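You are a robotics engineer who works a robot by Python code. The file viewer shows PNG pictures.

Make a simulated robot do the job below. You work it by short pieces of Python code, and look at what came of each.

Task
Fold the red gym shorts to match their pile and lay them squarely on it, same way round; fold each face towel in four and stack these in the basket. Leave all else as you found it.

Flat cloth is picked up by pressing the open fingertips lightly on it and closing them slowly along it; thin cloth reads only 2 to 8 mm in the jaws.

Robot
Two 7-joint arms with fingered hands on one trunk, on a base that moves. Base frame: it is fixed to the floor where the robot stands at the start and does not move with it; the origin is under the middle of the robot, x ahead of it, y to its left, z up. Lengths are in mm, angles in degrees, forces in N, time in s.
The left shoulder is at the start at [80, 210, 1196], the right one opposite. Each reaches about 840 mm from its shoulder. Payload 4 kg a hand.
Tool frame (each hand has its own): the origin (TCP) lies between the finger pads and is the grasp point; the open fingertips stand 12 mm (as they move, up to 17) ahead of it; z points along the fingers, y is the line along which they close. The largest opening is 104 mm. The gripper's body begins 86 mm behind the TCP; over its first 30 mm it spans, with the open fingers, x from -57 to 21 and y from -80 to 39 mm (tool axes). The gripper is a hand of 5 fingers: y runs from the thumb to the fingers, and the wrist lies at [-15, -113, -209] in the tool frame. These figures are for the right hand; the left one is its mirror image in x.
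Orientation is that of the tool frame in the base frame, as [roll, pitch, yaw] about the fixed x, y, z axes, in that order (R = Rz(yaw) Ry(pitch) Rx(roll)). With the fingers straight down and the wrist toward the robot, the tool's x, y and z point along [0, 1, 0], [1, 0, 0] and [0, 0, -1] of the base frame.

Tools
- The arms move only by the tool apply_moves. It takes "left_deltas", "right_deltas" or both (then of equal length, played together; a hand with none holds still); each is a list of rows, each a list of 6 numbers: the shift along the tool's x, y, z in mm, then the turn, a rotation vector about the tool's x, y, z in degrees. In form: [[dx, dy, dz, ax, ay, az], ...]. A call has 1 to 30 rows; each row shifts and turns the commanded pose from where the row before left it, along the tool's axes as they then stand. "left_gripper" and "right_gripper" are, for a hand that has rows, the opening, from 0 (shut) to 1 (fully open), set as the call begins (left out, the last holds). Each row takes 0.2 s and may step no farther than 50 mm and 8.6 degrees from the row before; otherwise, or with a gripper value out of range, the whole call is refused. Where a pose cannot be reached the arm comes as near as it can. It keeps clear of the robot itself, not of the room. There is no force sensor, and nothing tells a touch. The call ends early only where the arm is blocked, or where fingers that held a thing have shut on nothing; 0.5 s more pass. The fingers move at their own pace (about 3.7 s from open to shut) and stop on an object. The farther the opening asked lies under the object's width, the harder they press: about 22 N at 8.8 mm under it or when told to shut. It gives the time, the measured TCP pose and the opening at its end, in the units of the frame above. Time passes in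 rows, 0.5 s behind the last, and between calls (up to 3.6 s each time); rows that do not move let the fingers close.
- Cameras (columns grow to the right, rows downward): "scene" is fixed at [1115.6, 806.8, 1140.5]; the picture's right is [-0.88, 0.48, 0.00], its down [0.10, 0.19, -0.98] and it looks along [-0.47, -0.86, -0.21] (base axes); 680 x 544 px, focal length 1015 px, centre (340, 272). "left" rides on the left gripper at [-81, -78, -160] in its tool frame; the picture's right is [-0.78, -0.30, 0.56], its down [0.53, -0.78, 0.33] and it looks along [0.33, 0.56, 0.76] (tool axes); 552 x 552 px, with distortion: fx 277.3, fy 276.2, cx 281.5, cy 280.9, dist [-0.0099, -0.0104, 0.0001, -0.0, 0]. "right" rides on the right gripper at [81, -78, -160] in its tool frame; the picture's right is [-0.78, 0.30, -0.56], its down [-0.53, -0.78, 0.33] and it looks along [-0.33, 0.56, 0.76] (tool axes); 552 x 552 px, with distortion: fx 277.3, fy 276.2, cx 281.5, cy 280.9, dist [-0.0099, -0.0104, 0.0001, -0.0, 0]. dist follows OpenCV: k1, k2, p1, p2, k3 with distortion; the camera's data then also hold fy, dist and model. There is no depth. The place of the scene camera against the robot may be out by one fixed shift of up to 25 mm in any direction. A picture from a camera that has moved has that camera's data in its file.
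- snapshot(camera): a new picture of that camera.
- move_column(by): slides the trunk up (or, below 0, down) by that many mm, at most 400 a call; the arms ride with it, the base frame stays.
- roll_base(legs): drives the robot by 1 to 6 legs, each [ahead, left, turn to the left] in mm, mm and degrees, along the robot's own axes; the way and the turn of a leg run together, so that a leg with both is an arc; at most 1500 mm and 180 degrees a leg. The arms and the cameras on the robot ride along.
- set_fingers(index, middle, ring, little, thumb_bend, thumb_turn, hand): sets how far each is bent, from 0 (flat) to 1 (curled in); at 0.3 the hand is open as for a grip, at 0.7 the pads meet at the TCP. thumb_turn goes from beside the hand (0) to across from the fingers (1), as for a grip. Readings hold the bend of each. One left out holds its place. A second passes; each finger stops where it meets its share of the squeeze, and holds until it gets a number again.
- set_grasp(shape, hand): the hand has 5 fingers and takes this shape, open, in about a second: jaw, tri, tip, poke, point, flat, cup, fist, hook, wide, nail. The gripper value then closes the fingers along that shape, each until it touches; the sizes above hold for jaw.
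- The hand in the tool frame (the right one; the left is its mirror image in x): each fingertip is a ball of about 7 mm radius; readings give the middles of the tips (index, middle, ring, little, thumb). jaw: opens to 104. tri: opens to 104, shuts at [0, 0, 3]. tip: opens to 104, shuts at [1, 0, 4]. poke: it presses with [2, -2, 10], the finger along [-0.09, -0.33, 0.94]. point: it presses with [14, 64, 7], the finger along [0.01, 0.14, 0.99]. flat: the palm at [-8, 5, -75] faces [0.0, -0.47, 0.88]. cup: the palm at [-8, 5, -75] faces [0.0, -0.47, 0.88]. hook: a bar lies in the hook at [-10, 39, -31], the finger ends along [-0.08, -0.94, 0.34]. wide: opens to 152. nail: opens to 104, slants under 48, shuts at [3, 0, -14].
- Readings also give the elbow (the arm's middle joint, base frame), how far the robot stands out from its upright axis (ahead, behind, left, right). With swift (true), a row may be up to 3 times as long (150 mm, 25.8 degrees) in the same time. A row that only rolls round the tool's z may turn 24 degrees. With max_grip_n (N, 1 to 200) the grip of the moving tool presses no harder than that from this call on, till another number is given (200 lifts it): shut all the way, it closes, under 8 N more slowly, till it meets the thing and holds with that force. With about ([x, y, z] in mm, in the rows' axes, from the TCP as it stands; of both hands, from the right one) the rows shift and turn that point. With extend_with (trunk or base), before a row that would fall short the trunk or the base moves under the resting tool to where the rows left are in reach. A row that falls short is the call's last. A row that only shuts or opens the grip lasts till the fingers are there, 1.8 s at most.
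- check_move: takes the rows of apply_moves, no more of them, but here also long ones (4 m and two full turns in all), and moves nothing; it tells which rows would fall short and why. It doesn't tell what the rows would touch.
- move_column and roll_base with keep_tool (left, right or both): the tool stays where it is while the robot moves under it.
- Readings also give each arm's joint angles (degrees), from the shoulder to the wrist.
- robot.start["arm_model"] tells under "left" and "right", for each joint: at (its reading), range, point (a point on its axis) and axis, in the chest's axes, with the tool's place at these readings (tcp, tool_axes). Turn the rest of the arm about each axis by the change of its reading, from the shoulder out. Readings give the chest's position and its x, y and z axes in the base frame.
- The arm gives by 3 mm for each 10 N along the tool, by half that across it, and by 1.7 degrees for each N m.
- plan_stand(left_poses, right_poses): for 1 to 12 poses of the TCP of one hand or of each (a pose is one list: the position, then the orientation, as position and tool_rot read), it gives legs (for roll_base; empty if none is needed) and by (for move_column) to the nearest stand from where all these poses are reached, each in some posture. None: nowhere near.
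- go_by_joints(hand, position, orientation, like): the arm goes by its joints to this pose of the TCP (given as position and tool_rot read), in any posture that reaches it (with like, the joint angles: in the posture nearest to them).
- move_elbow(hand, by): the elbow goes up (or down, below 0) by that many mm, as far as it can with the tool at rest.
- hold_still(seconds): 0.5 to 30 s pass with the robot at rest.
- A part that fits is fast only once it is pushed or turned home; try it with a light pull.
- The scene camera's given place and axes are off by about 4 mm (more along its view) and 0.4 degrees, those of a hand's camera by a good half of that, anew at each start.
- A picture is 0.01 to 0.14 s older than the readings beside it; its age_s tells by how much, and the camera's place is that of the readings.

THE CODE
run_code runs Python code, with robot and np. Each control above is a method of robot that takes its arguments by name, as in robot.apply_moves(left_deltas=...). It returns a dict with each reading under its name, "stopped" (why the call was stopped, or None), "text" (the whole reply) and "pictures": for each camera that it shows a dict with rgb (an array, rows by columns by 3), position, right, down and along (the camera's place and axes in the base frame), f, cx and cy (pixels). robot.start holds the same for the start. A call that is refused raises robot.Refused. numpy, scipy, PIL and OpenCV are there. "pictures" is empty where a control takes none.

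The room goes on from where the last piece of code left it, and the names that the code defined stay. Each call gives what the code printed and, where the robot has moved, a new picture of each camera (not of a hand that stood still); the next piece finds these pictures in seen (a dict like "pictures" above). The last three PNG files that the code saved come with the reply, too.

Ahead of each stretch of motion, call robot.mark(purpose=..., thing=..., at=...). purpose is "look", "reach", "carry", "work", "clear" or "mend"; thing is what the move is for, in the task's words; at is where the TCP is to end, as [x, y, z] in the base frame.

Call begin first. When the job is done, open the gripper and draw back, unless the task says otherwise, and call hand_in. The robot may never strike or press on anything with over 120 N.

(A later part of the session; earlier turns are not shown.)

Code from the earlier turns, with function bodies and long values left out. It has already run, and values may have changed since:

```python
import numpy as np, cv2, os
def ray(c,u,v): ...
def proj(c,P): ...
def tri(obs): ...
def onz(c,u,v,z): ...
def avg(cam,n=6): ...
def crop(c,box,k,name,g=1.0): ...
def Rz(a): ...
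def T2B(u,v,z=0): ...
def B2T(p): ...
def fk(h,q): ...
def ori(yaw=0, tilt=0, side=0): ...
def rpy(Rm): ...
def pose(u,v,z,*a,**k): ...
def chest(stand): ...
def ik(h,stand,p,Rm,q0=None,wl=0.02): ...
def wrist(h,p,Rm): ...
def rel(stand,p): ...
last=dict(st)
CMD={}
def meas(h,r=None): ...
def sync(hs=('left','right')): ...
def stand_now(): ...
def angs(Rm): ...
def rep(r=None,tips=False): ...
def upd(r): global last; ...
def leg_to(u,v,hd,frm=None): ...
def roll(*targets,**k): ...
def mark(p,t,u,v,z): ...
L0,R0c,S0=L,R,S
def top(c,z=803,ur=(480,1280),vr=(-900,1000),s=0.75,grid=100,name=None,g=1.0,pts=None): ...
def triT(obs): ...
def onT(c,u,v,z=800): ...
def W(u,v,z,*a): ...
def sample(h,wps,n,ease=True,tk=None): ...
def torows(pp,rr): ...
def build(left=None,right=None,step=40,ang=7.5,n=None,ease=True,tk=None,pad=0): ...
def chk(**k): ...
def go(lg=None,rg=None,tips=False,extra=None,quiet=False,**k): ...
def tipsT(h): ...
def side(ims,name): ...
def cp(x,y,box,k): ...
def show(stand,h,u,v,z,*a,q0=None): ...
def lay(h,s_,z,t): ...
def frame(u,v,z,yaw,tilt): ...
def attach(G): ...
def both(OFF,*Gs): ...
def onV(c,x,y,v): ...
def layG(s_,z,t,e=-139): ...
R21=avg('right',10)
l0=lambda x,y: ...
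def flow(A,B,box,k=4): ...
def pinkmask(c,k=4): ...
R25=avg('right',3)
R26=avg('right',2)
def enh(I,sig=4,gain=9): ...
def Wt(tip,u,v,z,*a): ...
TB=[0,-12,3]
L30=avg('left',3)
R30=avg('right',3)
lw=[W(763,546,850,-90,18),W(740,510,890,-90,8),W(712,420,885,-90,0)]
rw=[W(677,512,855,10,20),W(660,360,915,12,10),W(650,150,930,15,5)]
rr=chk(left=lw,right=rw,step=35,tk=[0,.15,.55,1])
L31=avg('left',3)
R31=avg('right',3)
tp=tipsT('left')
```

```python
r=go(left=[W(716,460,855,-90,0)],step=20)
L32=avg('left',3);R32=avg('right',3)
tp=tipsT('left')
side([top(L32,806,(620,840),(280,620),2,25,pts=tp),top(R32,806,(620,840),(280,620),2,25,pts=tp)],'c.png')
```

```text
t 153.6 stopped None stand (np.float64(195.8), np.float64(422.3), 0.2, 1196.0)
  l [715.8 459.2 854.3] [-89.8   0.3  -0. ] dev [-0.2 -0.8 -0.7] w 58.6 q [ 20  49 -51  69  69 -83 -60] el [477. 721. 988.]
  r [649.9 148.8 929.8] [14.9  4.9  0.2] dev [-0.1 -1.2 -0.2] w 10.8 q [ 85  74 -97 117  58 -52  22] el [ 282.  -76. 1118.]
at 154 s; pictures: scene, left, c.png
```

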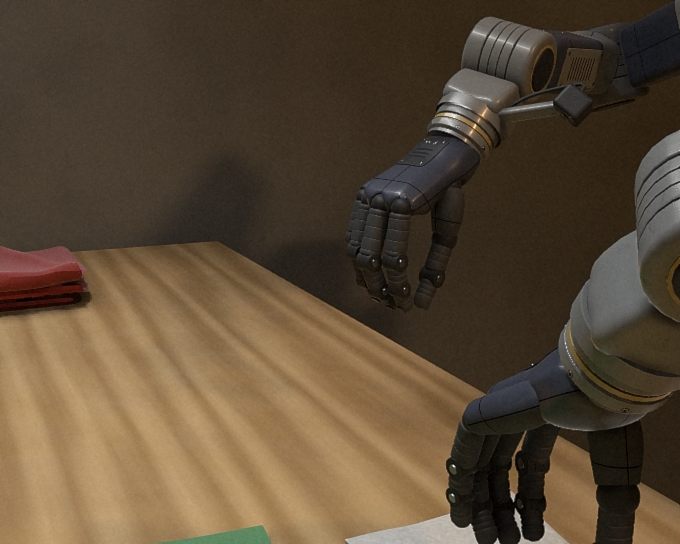

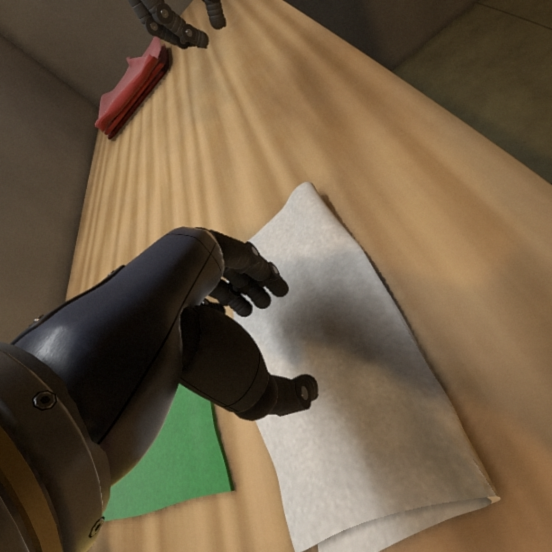

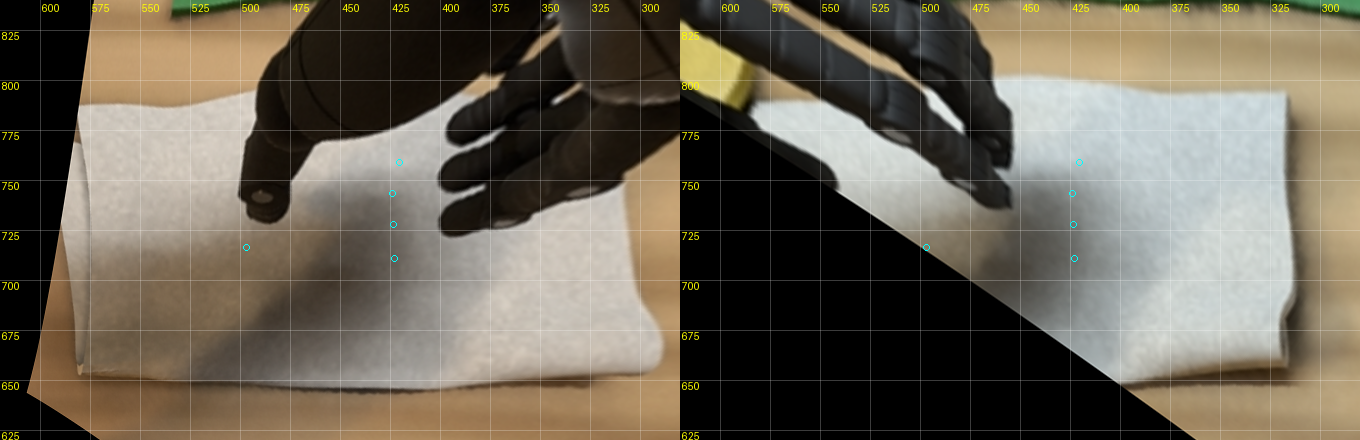

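```python
r=go(left=[W(716,457,814.5,-90,0)],step=10)
r=go(left=[W(716,457,813.5,-90,0)],n=2,pad=6,lg=0,tips=True)
L33=avg('left',3);R33=avg('right',3)
tp=tipsT('left')
side([top(L33,807,(620,840),(280,620),2,25,pts=tp),top(R33,807,(620,840),(280,620),2,25,pts=tp)],'c.png')
side([crop(L33,(200,220,420,440),3,'t.png',0.8),crop(R33,(0,0,220,220),3,'t.png',0.8)],'a.png');os.remove('t.png')
```

```text
t 155.3 stopped None stand (np.float64(195.8), np.float64(422.3), 0.2, 1196.1)
  l [715.9 456.5 816.9] [-89.8   0.3   0.1] dev [-0.1 -0.5  2.4] w 58.3 q [ 19  46 -51  65  68 -79 -65] el [468. 716. 978.]
  r [649.5 148.9 929.9] [14.9  4.9  0.2] dev [-0.5 -1.1 -0.1] w 10.8 q [ 85  74 -97 117  58 -51  22] el [ 283.  -76. 1118.]
t 159.6 stopped None stand (np.float64(195.8), np.float64(422.3), 0.2, 1196.0)
  l [716.4 455.2 817.2] [-90.    0.1   0.2] dev [ 0.4 -1.8  3.7] w 0.3 q [ 18  46 -52  64  68 -79 -65] el [470. 715. 979.]
    tips [[-4.0, 5.6, 3.9], [10.0, 2.7, 3.8], [28.6, 1.0, 1.1], [42.6, 2.0, -11.8], [-1.5, -14.9, 3.4]] [0.7, 0.71, 0.71, 0.72, 0.64, 1.0]
  r [649.5 148.5 929.9] [14.9  4.9  0.3] dev [-0.5 -1.5 -0.1] w 10.8 q [ 85  74 -97 116  58 -52  22] el [ 283.  -76. 1118.]
    tips [[6.0, 11.7, 3.6], [-10.8, 11.9, 3.6], [-27.9, 13.4, 0.6], [-43.0, 15.0, -12.0], [0.7, -13.6, 3.3]] [0.66, 0.66, 0.65, 0.66, 0.66, 1.0]
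at 160 s; pictures: scene, left, c.png, a.png
```

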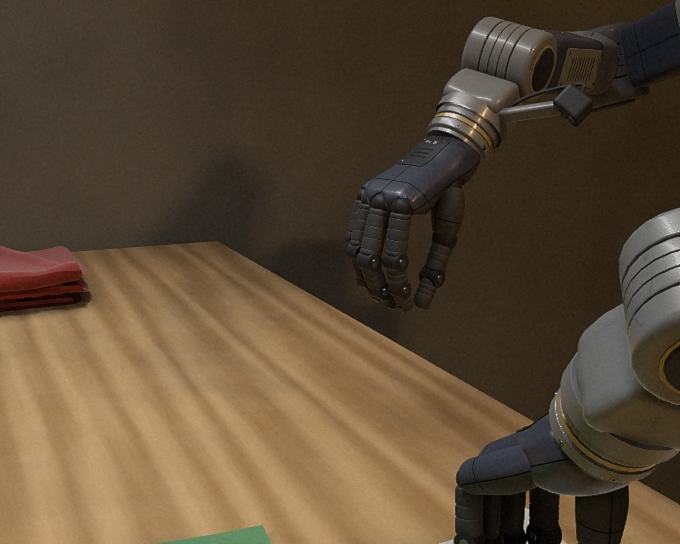

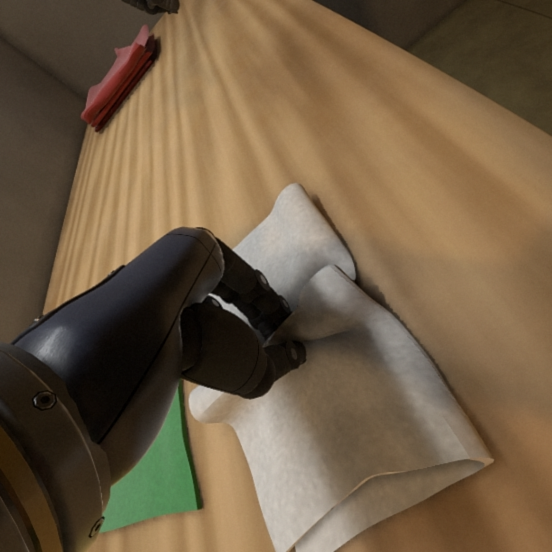

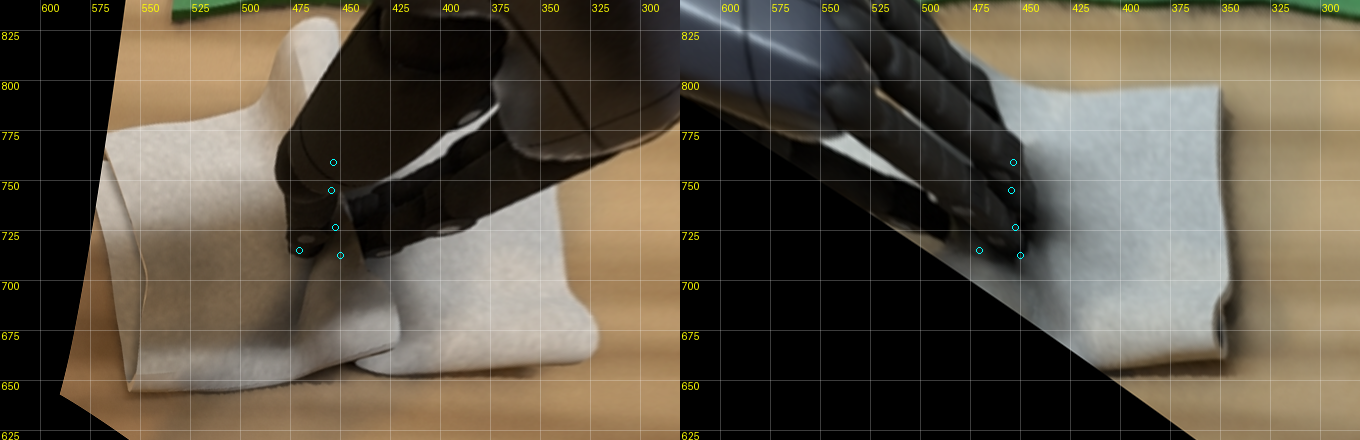

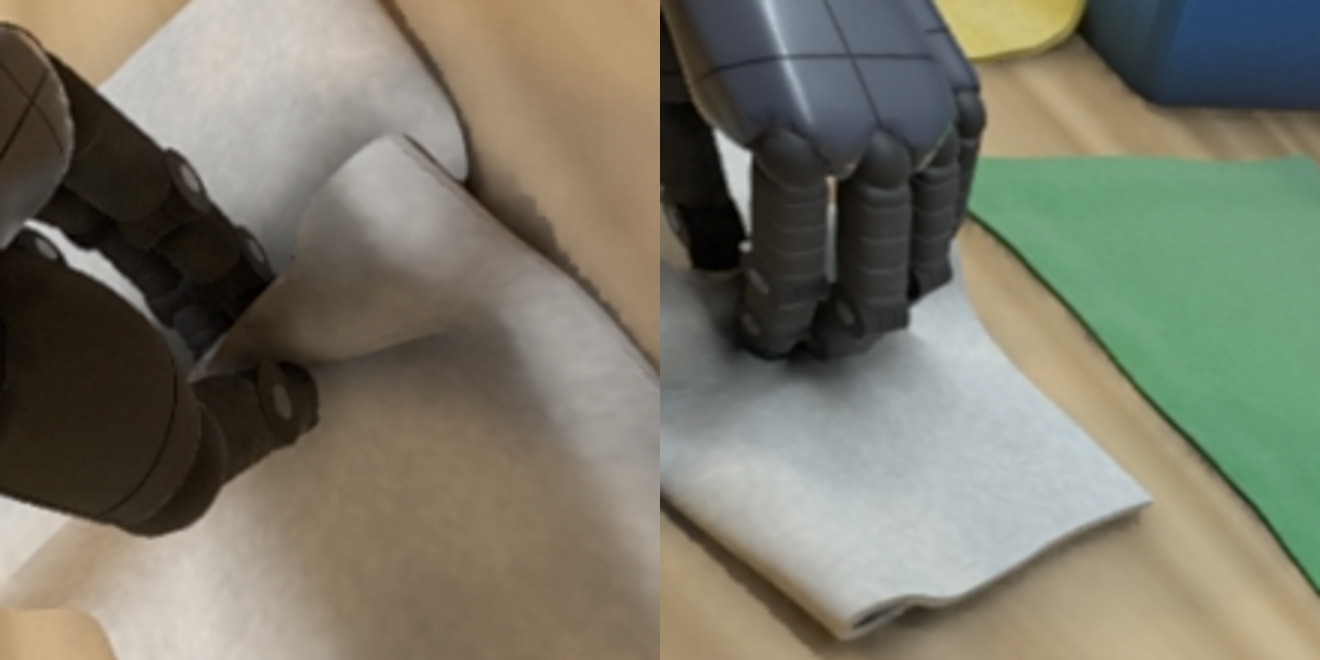

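```python
for s in ((480,580,-30,1196),(480,580,-42,1196)):
    show(s,'left',1120,780,1030,-90,-10);show(s,'left',1120,775,930,-90,-15);show(s,'left',1120,665,825,-90,-35);show(s,'left',1120,640,900,-90,-30)
print(proj(L0,S0['position']),proj(R21,S0['position']),proj(R25,S0['position']),proj(R30,S0['position']),proj(R26,S0['position']),B2T(S0['position']))
mark('carry','white face towel',1120,665,825)
r=go(left=[W(716,457,880,-90,0),W(716,475,960,-87,0),W(720,600,1035,-68,-5)],step=25,tips=True)
```

```text
l [1120  780 1030] (-90, -10) err 0.0 q [  63   73  -38   59   73 -114  -72] d 504 el [ 883.  888. 1095.]
l [1120  775  930] (-90, -15) err 0.0 q [  64   63  -45   62   64 -105  -76] d 495 el [ 862.  880. 1046.]
l [1120  665  825] (-90, -35) err 0.0 q [ 45  57 -59  57  48 -93 -59] d 508 el [ 887.  805. 1026.]
l [1120  640  900] (-90, -30) err 0.0 q [  44   63  -54   62   54 -101  -55] d 495 el [ 903.  804. 1050.]
l [1120  780 1030] (-90, -10) err 0.0 q [  84   73  -43   63   79 -115  -73] d 491 el [ 882.  883. 1096.]
l [1120  775  930] (-90, -15) err 0.0 q [  81   60  -42   66   62 -110  -79] d 480 el [ 865.  854. 1031.]
l [1120  665  825] (-90, -35) err 0.0 q [ 65  52 -58  67  44 -98 -61] d 478 el [ 883.  791. 1002.]
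l [1120  640  900] (-90, -30) err 0.0 q [  63   58  -52   72   51 -106  -57] d 463 el [ 903.  788. 1025.]
[-72.15048363 223.9779705 ] [  76.83549263 -310.03704452] [-1272.6148483  -6935.68567829] [ 259.79138664 -322.78232637] [-213.36434283 -679.42676578] [1041.   901.  1140.5]
t 163.6 stopped None stand (np.float64(195.8), np.float64(422.3), 0.2, 1195.0)
  l [ 719.9  599.5 1034.8] [-68.2  -5.   -0. ] dev [-0.1 -0.5 -0.2] w 0.0 q [  34   66  -41   82   73 -104  -35] el [ 492.  795. 1058.]
    tips [[-6.3, 4.5, 4.7], [6.3, 3.4, 5.1], [28.6, 1.0, 1.1], [42.6, 2.0, -11.8], [-1.3, -15.1, 4.0]] [0.69, 0.7, 0.71, 0.72, 0.66, 1.0]
  r [650.  149.1 929.9] [14.9  4.8  0.2] dev [ 0.  -0.9 -0.1] w 10.8 q [ 85  74 -96 117  59 -52  22] el [ 282.  -76. 1117.]
    tips [[6.0, 11.7, 3.6], [-10.8, 11.9, 3.6], [-27.9, 13.4, 0.6], [-43.0, 15.0, -12.0], [0.7, -13.6, 3.3]] [0.66, 0.66, 0.65, 0.66, 0.66, 1.0]
at 164 s; pictures: scene, left
```

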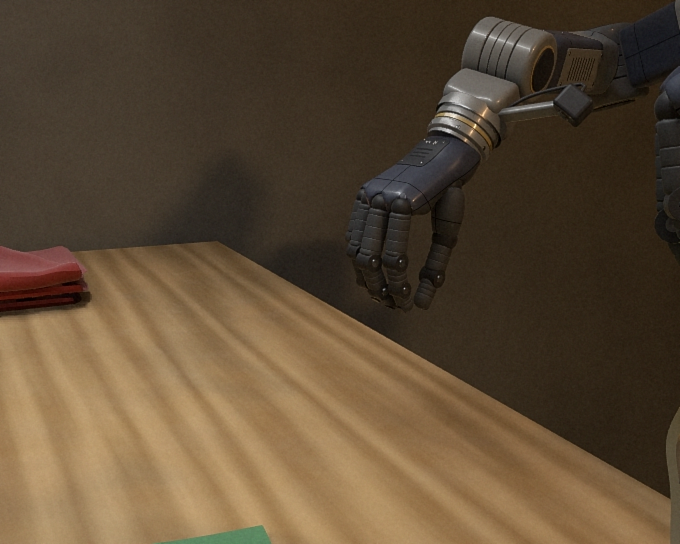

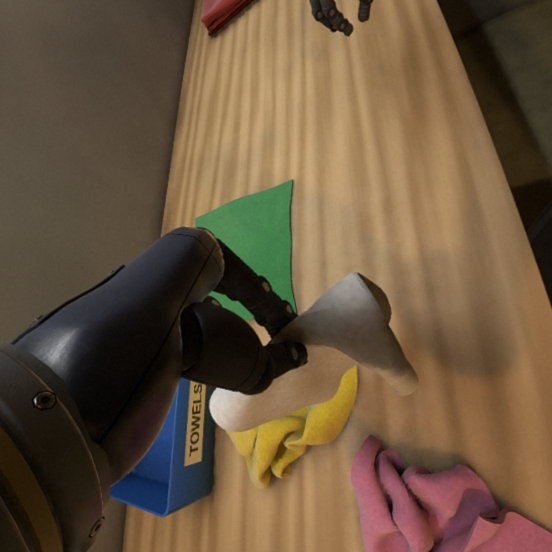

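```python
r=roll((482,530,-33))
def camdist():
    e=np.array(last['left_elbow']);w=wrist('left',*meas('left'));c=S0['position'];t=np.clip((c-e)@(w-e)/((w-e)@(w-e)),0,1);return round(np.linalg.norm(c-e-t*(w-e)))
lw=[W(1085,600,1045,-95,-12),W(1120,700,1045,-90,-18)]
rr=chk(left=lw,step=30)
if 'every row' in rr['text']:
    r=go(left=lw,step=30)
print(camdist())
L34=avg('left',3)
top(L34,890,(950,1280),(520,860),2.5,25,'a.png')
```

```text
t 167.2 stopped None stand (np.float64(480.7), np.float64(528.4), -33.3, 1195.0)
  l [1014.8  387.3 1034.7] [-101.3   -5.     0. ] dev [0. 0. 0.] w 0.0 q [  34   66  -41   82   73 -104  -35] el [ 932.  676. 1058.]
  r [709.7  49.8 929.9] [-18.3   4.8   0.2] dev [0. 0. 0.] w 10.8 q [ 85  74 -96 117  59 -52  22] el [ 278.   64. 1117.]
15 rows: every row is in reach
left fingertips at the last pose, as now bent (base frame): [[1171.0, 598.0, 1040.0], [1184.0, 598.0, 1040.0], [1205.0, 597.0, 1045.0], [1219.0, 590.0, 1056.0], [1175.0, 615.0, 1046.0]]
t 172.3 stopped None stand (np.float64(480.7), np.float64(528.4), -33.3, 1195.4)
  l [1120.3  699.8 1045.4] [-90.1 -18.    0. ] dev [ 0.3 -0.2  0.4] w 0.0 q [  73   85  -62   65   91 -104  -63] el [ 884.  862. 1161.]
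  r [710.   50.3 930.1] [-18.3   4.8   0.2] dev [0.3 0.5 0.2] w 10.8 q [ 85  74 -97 117  59 -52  22] el [ 278.   64. 1117.]
123
at 174 s; pictures: scene, right, left, a.png
```

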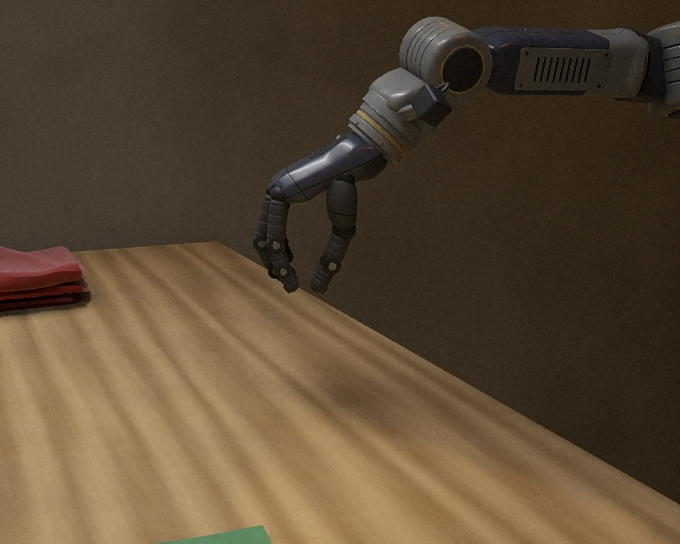

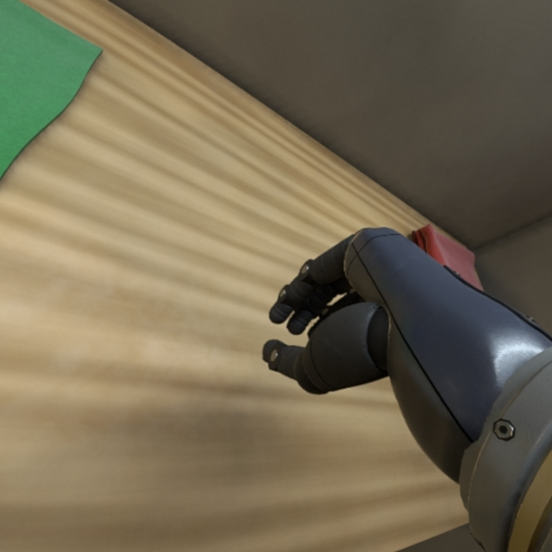

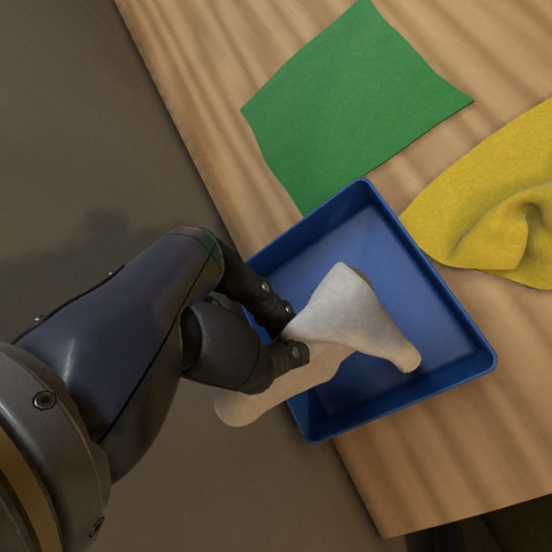

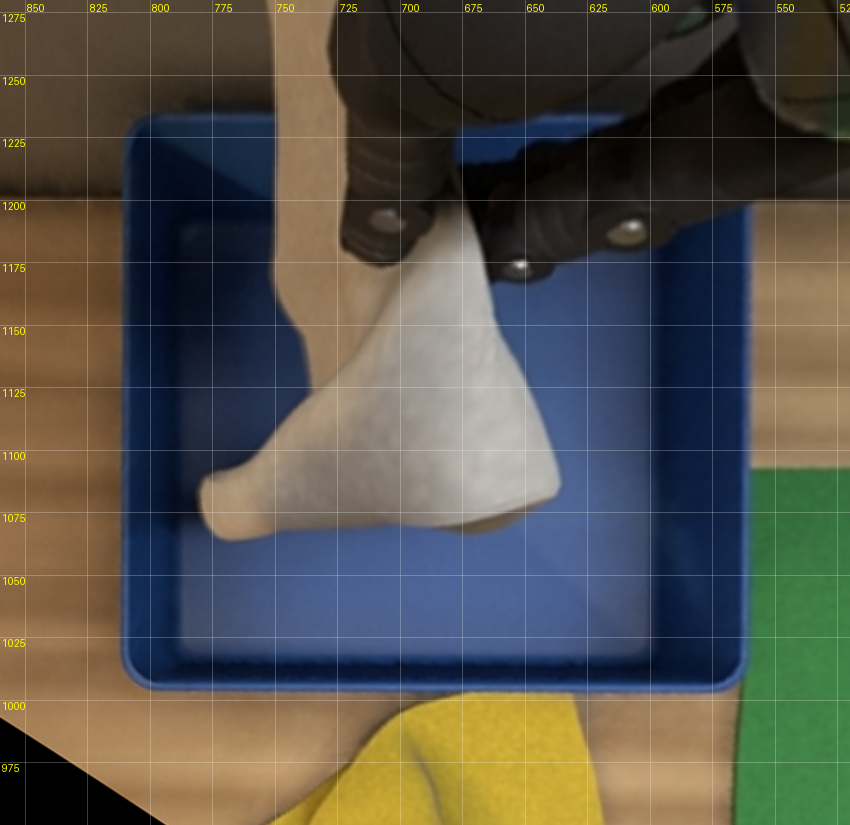

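```python
lw=[W(1115,710,970,-90,-20),W(1115,762,937,-90,-26),W(1115,760,921,-90,-28),W(1115,715,872,-90,-28),W(1115,675,838,-90,-28),W(1115,661,826,-90,-28)]
rr=chk(left=lw,step=16)
if 'every row' in rr['text']:
    r=go(left=lw,step=16)
L35=avg('left',3)
top(L35,812,(980,1260),(540,840),2.8,25,'a.png',g=0.7)
```

```text
30 rows: every row is in reach
left fingertips at the last pose, as now bent (base frame): [[1163.0, 561.0, 821.0], [1176.0, 561.0, 821.0], [1197.0, 559.0, 826.0], [1211.0, 550.0, 836.0], [1168.0, 577.0, 830.0]]
t 180.1 stopped None stand (np.float64(480.7), np.float64(528.4), -33.3, 1195.1)
  l [1115.3  660.4  826.7] [-90.  -28.2   0.1] dev [ 0.3 -0.6  0.7] w 0.0 q [ 68  65 -81  66  72 -83 -61] el [ 878.  829. 1068.]
  r [709.8  50.2 930. ] [-18.3   4.8   0.2] dev [0.1 0.4 0.1] w 10.8 q [ 85  74 -96 117  59 -52  22] el [ 279.   62. 1117.]
at 180 s; pictures: scene, left, a.png
```

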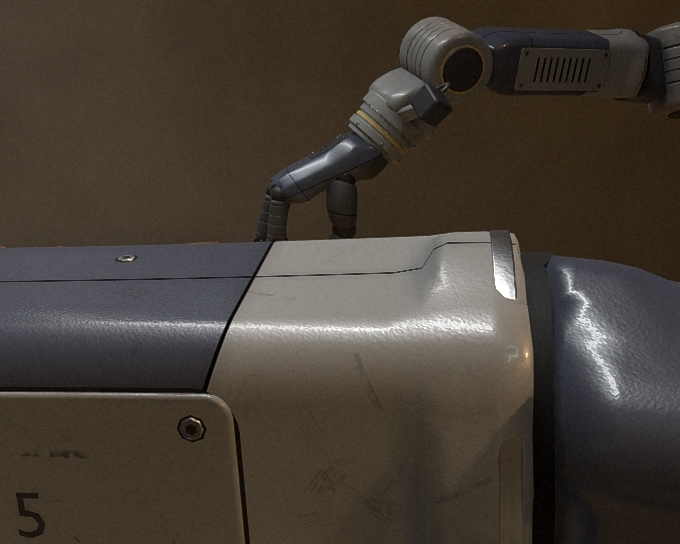

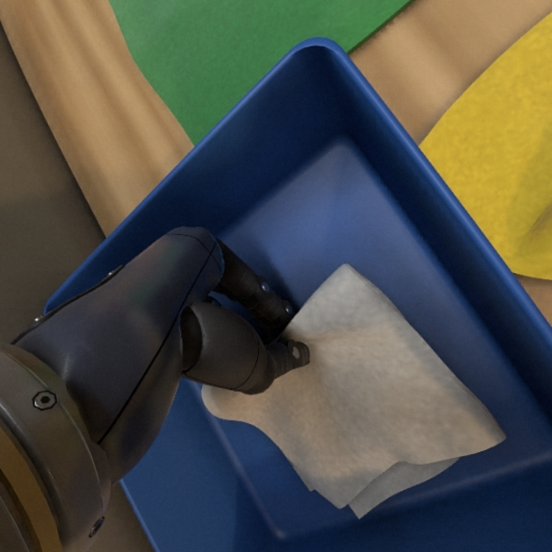

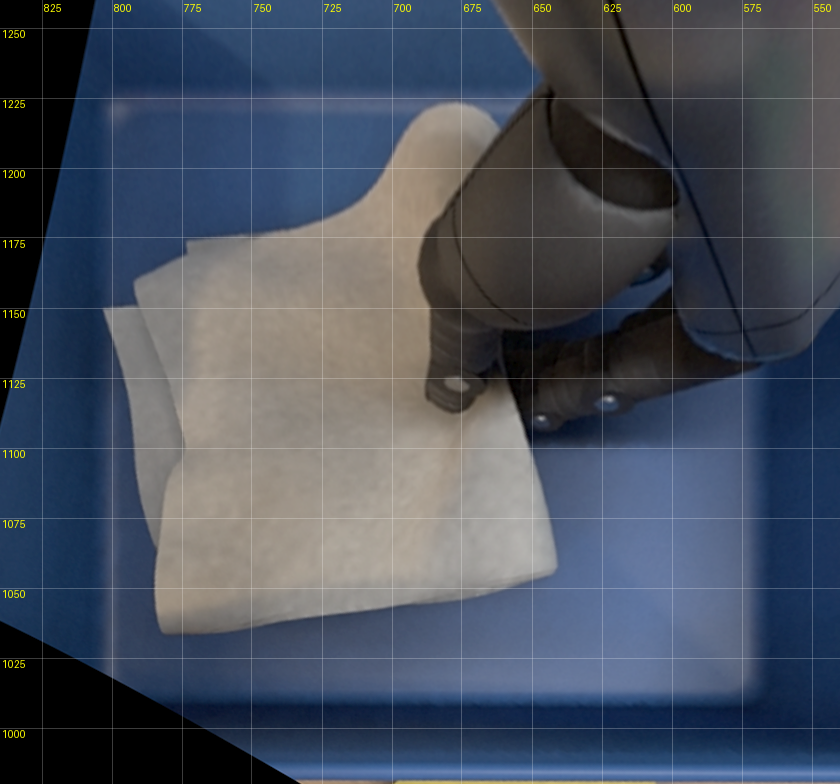

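```python
mark('clear','white face towel',1110,655,960)
r=go(left=[W(1115,658,829,-90,-27)],n=4,lg=0.22,quiet=True)
r=go(left=[W(1115,648,855,-90,-20),W(1113,645,900,-90,-15),W(1095,640,965,-85,-8)],step=22)
L36=avg('left',3)
top(L36,815,(980,1260),(540,840),2.8,25,'a.png',g=0.7)
```

```text
t 184.2 stopped None stand (np.float64(480.7), np.float64(528.4), -33.3, 1194.0)
  l [1094.5  639.4  965.7] [-85.2  -8.1   0.1] dev [-0.5 -0.6  0.7] w 20.1 q [ 77  71 -66  78  89 -92 -54] el [ 856.  866. 1087.]
  r [709.8  50.3 930.2] [-18.3   4.8   0.2] dev [0.1 0.5 0.3] w 10.8 q [ 85  75 -96 117  59 -52  22] el [ 279.   62. 1117.]
at 184 s; pictures: scene, left, a.png
```

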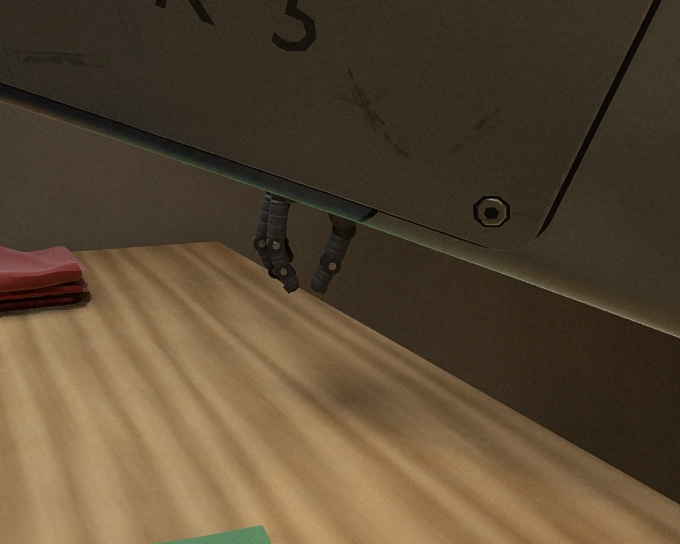

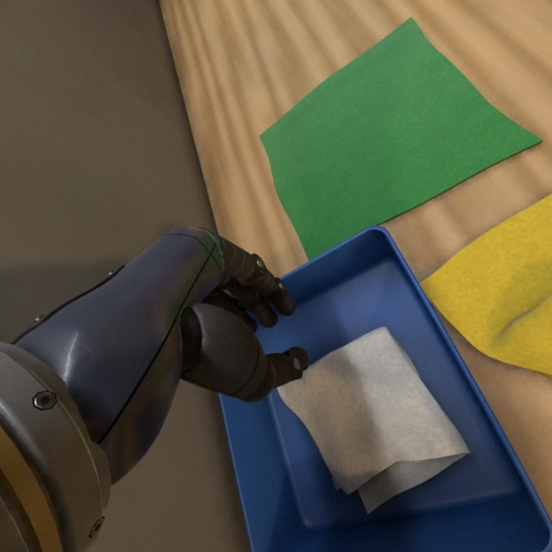

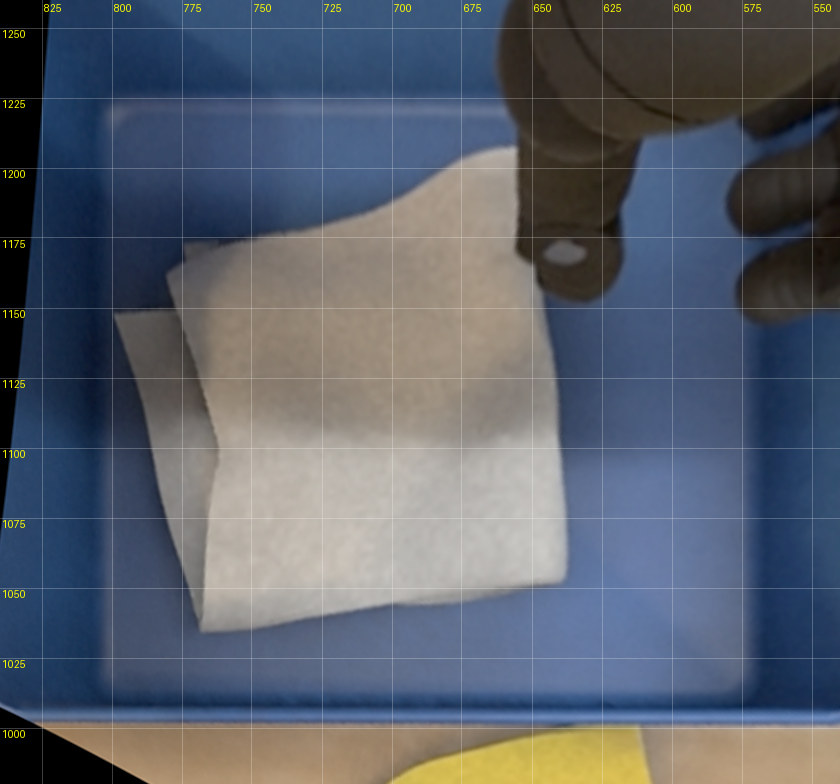

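```python
mark('reach','green face towel',968,490,813)
r=roll((478,470,-15))
lw=[W(900,580,950,-35,0,-3),W(960,492,905,-13,0,-5),W(968,490,860,-11,0,-5)];rw=[W(900,180,930,3,3,3),W(955,288,900,9,0,5),W(962,292,860,9,0,5)]
rr=chk(left=lw,right=rw,step=35,tk=[0,.5,.85,1])
if 'every row' in rr['text']:
    r=go(left=lw,right=rw,step=35,tk=[0,.5,.85,1],lg=0.6,rg=0.6)
L37=avg('left',3);R37=avg('right',3)
tp=tipsT('left')+tipsT('right')
side([top(L37,806,(790,1160),(220,600),1.8,25,pts=tp),top(R37,806,(790,1160),(220,600),1.8,25,pts=tp)],'c.png')
```

```text
t 186.0 stopped None stand (np.float64(478.7), np.float64(470.1), -15.1, 1194.0)
  l [1027.1  766.4  964.9] [-67.   -8.1   0. ] dev [0. 0. 0.] w 20.1 q [ 77  71 -66  78  89 -92 -55] el [ 729.  906. 1087.]
  r [845.7  86.4 929.9] [-0.1  4.8  0.2] dev [0. 0. 0.] w 10.8 q [ 85  75 -96 117  59 -52  22] el [ 433.  -36. 1117.]
17 rows: every row is in reach
left fingertips at the last pose, as now bent (base frame): [[1024.0, 393.0, 856.0], [1028.0, 409.0, 855.0], [1033.0, 426.0, 857.0], [1040.0, 441.0, 868.0], [989.0, 409.0, 857.0]]
right fingertips at the last pose, as now bent (base frame): [[995.0, 215.0, 857.0], [996.0, 198.0, 855.0], [999.0, 181.0, 857.0], [1002.0, 165.0, 868.0], [970.0, 207.0, 857.0]]
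t 190.4 stopped None stand (np.float64(478.8), np.float64(469.9), -15.1, 1194.2)
  l [968.4 490.9 860.3] [-11.    0.   -4.9] dev [0.4 0.9 0.3] w 63.5 q [ 59  39 -89 113  17 -80  49] el [733. 796. 961.]
  r [962.  293.2 860.5] [9.1 0.1 4.9] dev [0.  1.2 0.5] w 62.0 q [ 37  65 -94  96  43 -57  44] el [ 653.   18. 1067.]
at 190 s; pictures: scene, right, left, c.png
```

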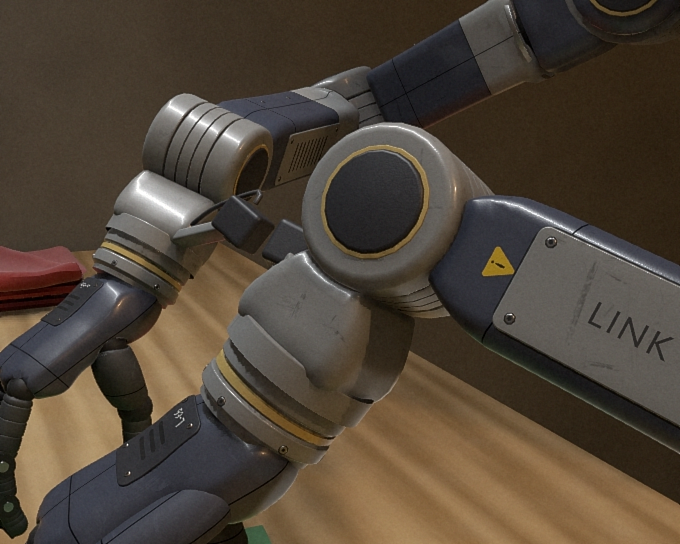

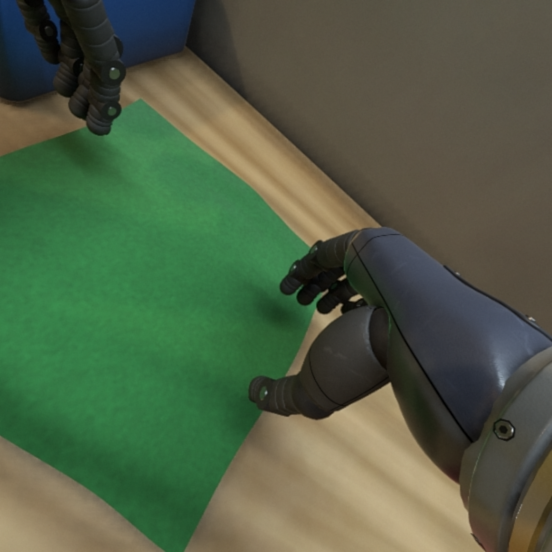

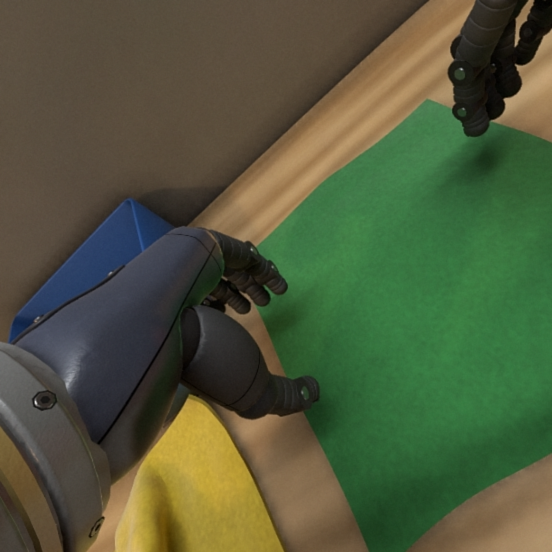

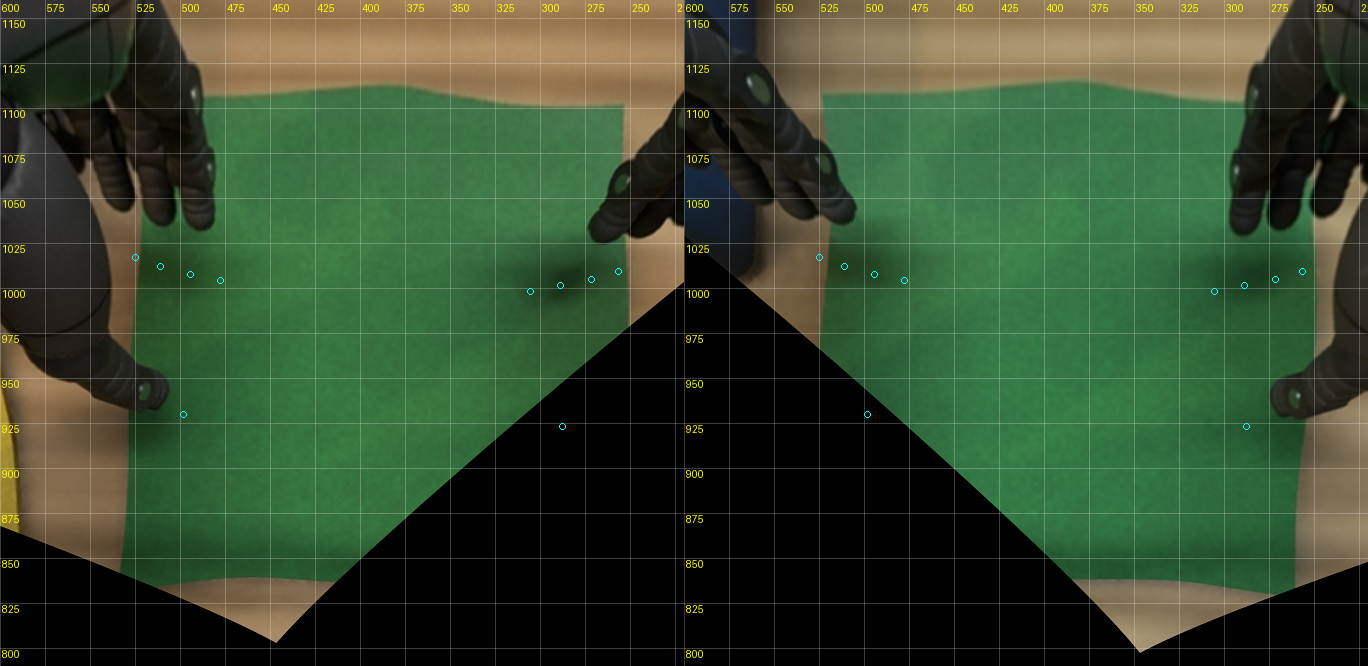

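```python
r=go(left=[W(964,489,812.5,-11,0,-5)],right=[W(959,291,812.5,9,0,5)],step=11)
r=go(left=[W(964,489,812,-11,0,-5)],right=[W(959,291,812,9,0,5)],n=2,pad=6,lg=0,rg=0,tips=True)
L38=avg('left',3);R38=avg('right',3)
tp=tipsT('left')+tipsT('right')
side([top(L38,806,(790,1160),(220,600),1.8,25,pts=tp),top(R38,806,(790,1160),(220,600),1.8,25,pts=tp)],'c.png')
```

```text
t 192.1 stopped None stand (np.float64(478.8), np.float64(469.9), -15.1, 1194.1)
  l [964.6 490.  814.6] [-11.1   0.3  -4.9] dev [0.6 1.  2.1] w 63.9 q [ 65  35 -98 108  11 -72  50] el [709. 797. 950.]
  r [959.3 291.8 814.9] [9.1 0.5 4.8] dev [0.3 0.8 2.4] w 62.0 q [ 38  60 -99  92  38 -51  44] el [ 643.   25. 1046.]
t 196.4 stopped None stand (np.float64(478.8), np.float64(469.9), -15.1, 1193.9)
  l [964.2 489.1 815.4] [-11.1   0.2  -5.1] dev [0.2 0.1 3.4] w 0.0 q [ 64  35 -97 108  11 -72  50] el [710. 796. 950.]
    tips [[-7.1, 3.3, 4.3], [11.3, 6.0, 3.8], [28.1, 0.2, 0.3], [42.3, 2.0, -11.1], [0.0, -11.5, 3.4]] [0.69, 0.7, 0.72, 0.72, 0.69, 1.0]
  r [959.5 292.3 815. ] [9.1 0.4 5. ] dev [0.5 1.3 3. ] w 0.0 q [ 38  60 -99  92  38 -51  44] el [ 643.   25. 1046.]
    tips [[5.9, 5.7, 4.7], [-10.5, 8.3, 1.9], [-28.4, 1.6, -0.5], [-43.1, 4.0, -12.2], [0.6, -8.7, 3.0]] [0.67, 0.7, 0.71, 0.71, 0.7, 1.0]
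at 196 s; pictures: scene, right, left, c.png
```

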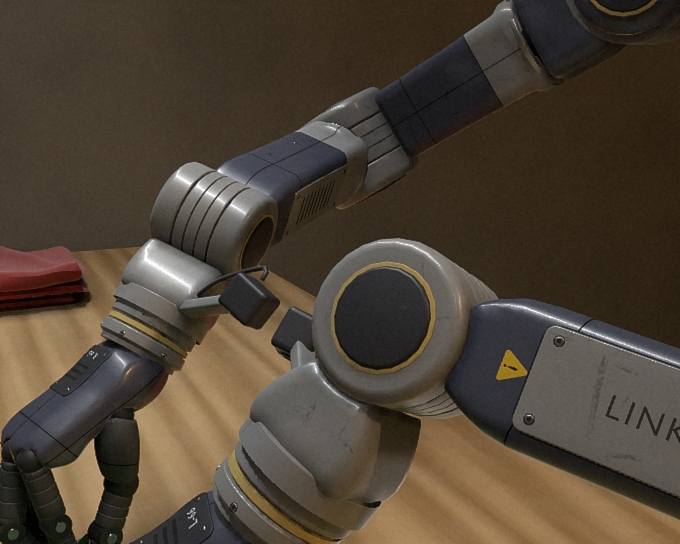

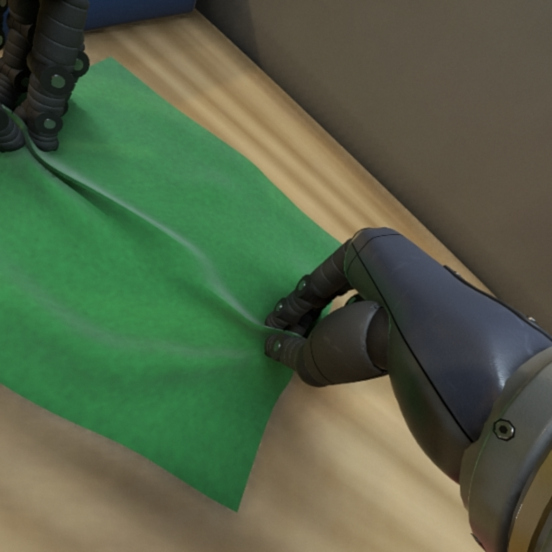

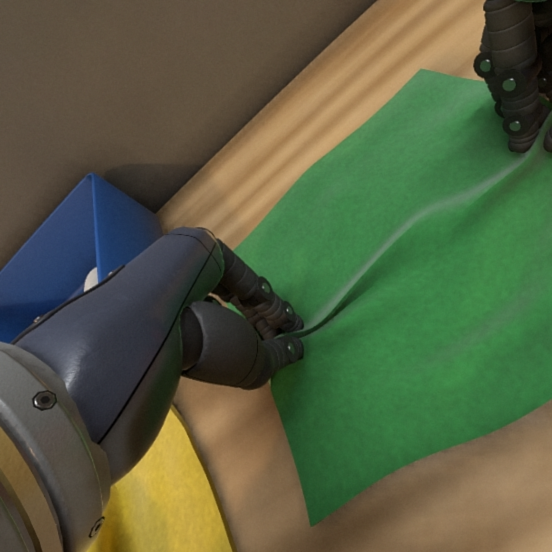

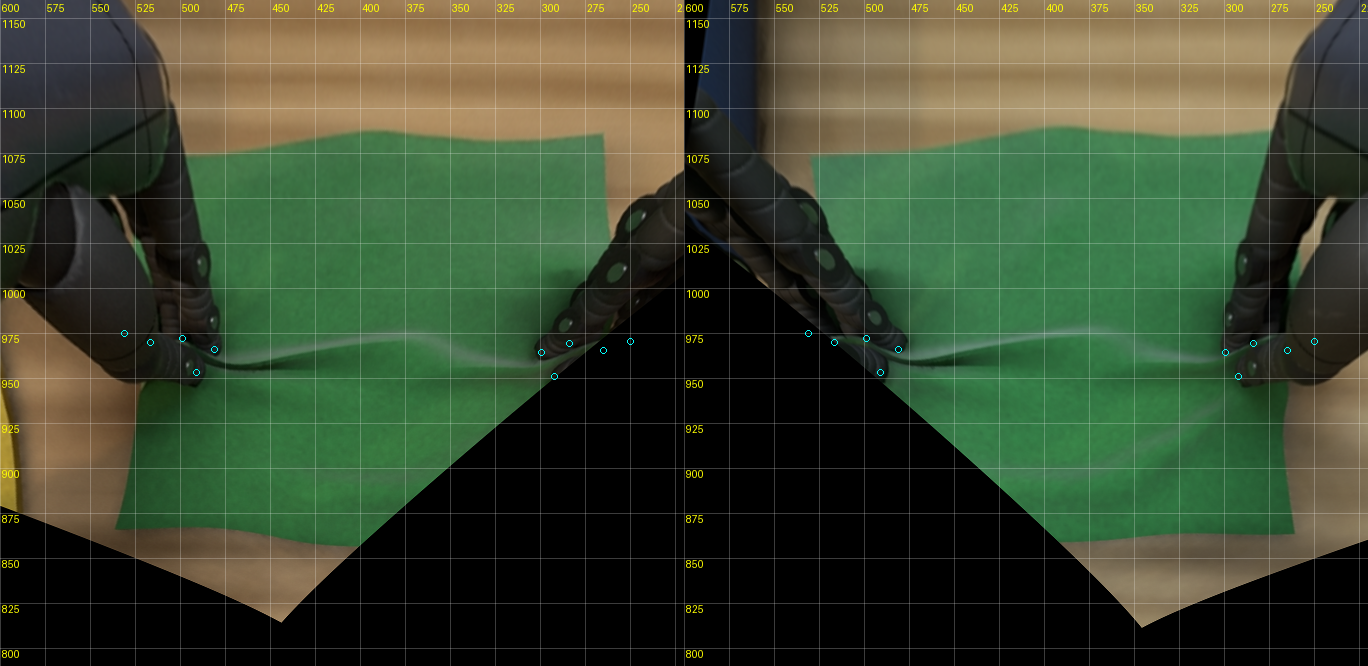

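```python
mark('work','green face towel',1005,335,824)
c0=dict(CMD)
CMD['left']=W(964,489.5,815,-11,0,-5);CMD['right']=W(959,290.5,815,9,0,5)
OFF=attach(frame(961.5,390,815,-1.4,0));CMD.update(c0)
k=both(OFF,frame(960,388,870,-1.4,0),frame(930,365,940,-1.4,-3),frame(880,335,957,-1.4,-8))
rr=chk(**k,step=22)
if 'every row' in rr['text']:
    r=go(**k,step=22,tips=True)
L39=avg('left',2);R39=avg('right',2)
```

```text
14 rows: every row is in reach
left fingertips at the last pose, as now bent (base frame): [[918.0, 349.0, 953.0], [925.0, 365.0, 951.0], [924.0, 383.0, 954.0], [932.0, 397.0, 964.0], [906.0, 359.0, 955.0]]
right fingertips at the last pose, as now bent (base frame): [[899.0, 166.0, 952.0], [904.0, 149.0, 953.0], [898.0, 131.0, 954.0], [903.0, 115.0, 964.0], [885.0, 159.0, 956.0]]
t 199.6 stopped None stand (np.float64(478.8), np.float64(469.9), -15.1, 1193.8)
  l [882.7 434.9 957.2] [-10.7  -7.6  -6.1] dev [0.2 0.4 0.2] w 0.0 q [  32   53  -72  123   34 -110   70] el [ 833.  735. 1009.]
    tips [[-7.1, 3.3, 4.3], [12.1, 5.9, 4.6], [28.1, 0.2, 0.3], [42.3, 2.0, -11.1], [0.1, -10.5, 2.7]] [0.69, 0.7, 0.72, 0.72, 0.69, 1.0]
  r [876.8 236.  957.4] [ 9.2 -7.4  6.5] dev [-0.7  0.5  0.4] w 0.0 q [ 52  77 -85 112  67 -72  38] el [ 595.  -32. 1126.]
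    tips [[6.3, 4.7, 5.4], [-10.5, 8.3, 1.9], [-28.4, 1.6, -0.5], [-43.1, 4.0, -12.2], [0.6, -8.7, 3.0]] [0.67, 0.7, 0.71, 0.71, 0.7, 1.0]
at 201 s; pictures: scene, right, left
```

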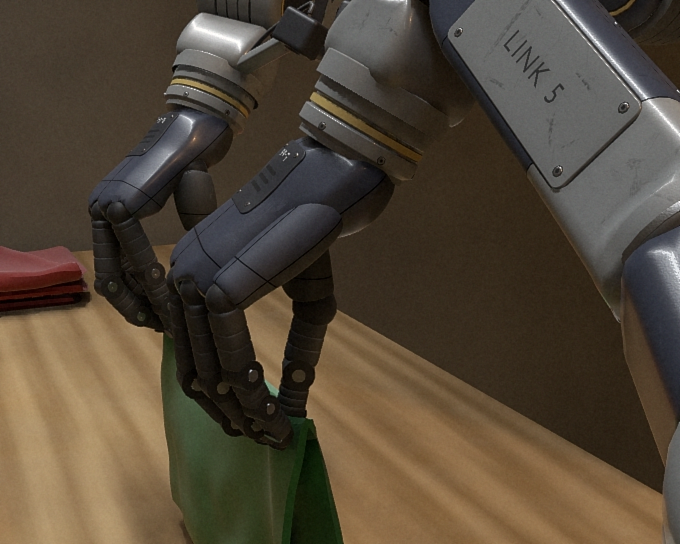

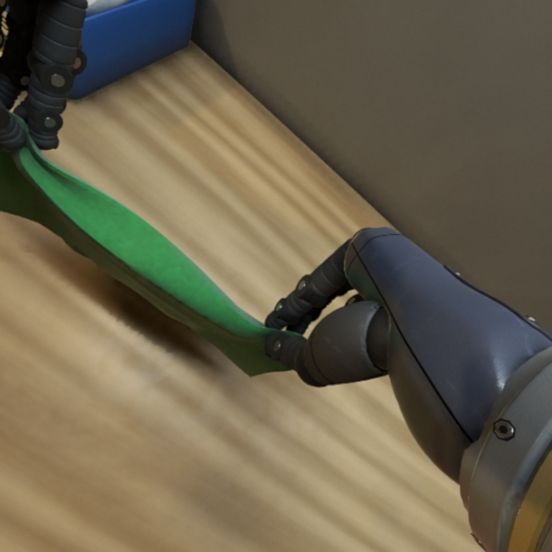

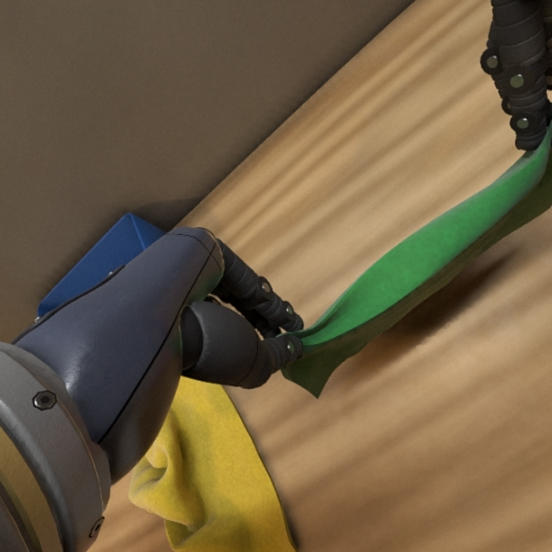

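```python
k=both(OFF,frame(893,335,936,-1.4,-13),frame(940,335,888,-1.4,-21),frame(995,335,845,-1.4,-28),frame(1030,335,823,-1.4,-32))
rr=chk(**k,step=16)
if 'every row' in rr['text']:
    r=go(**k,step=16)
L40=avg('left',3);R40=avg('right',3)
side([top(L40,807,(820,1120),(160,520),1.9,25),top(R40,807,(820,1120),(160,520),1.9,25)],'c.png')
```

```text
17 rows: every row is in reach
left fingertips at the last pose, as now bent (base frame): [[1066.0, 336.0, 819.0], [1072.0, 354.0, 815.0], [1073.0, 371.0, 819.0], [1084.0, 384.0, 825.0], [1057.0, 346.0, 826.0]]
right fingertips at the last pose, as now bent (base frame): [[1046.0, 153.0, 818.0], [1050.0, 136.0, 816.0], [1046.0, 118.0, 818.0], [1054.0, 102.0, 825.0], [1035.0, 146.0, 826.0]]
t 204.9 stopped None stand (np.float64(478.8), np.float64(469.9), -15.1, 1194.1)
  l [1033.2  435.3  823.4] [-12.9 -31.5 -11.3] dev [0.7 0.8 0.4] w 0.0 q [ 25  57 -65  64  54 -84  38] el [ 850.  711. 1022.]
  r [1027.8  237.1  823.5] [ 10.8 -31.5  11.4] dev [0.3 1.6 0.5] w 0.0 q [  9  73 -82  34  83 -74   4] el [ 755.  112. 1103.]
at 205 s; pictures: scene, right, left, c.png
```

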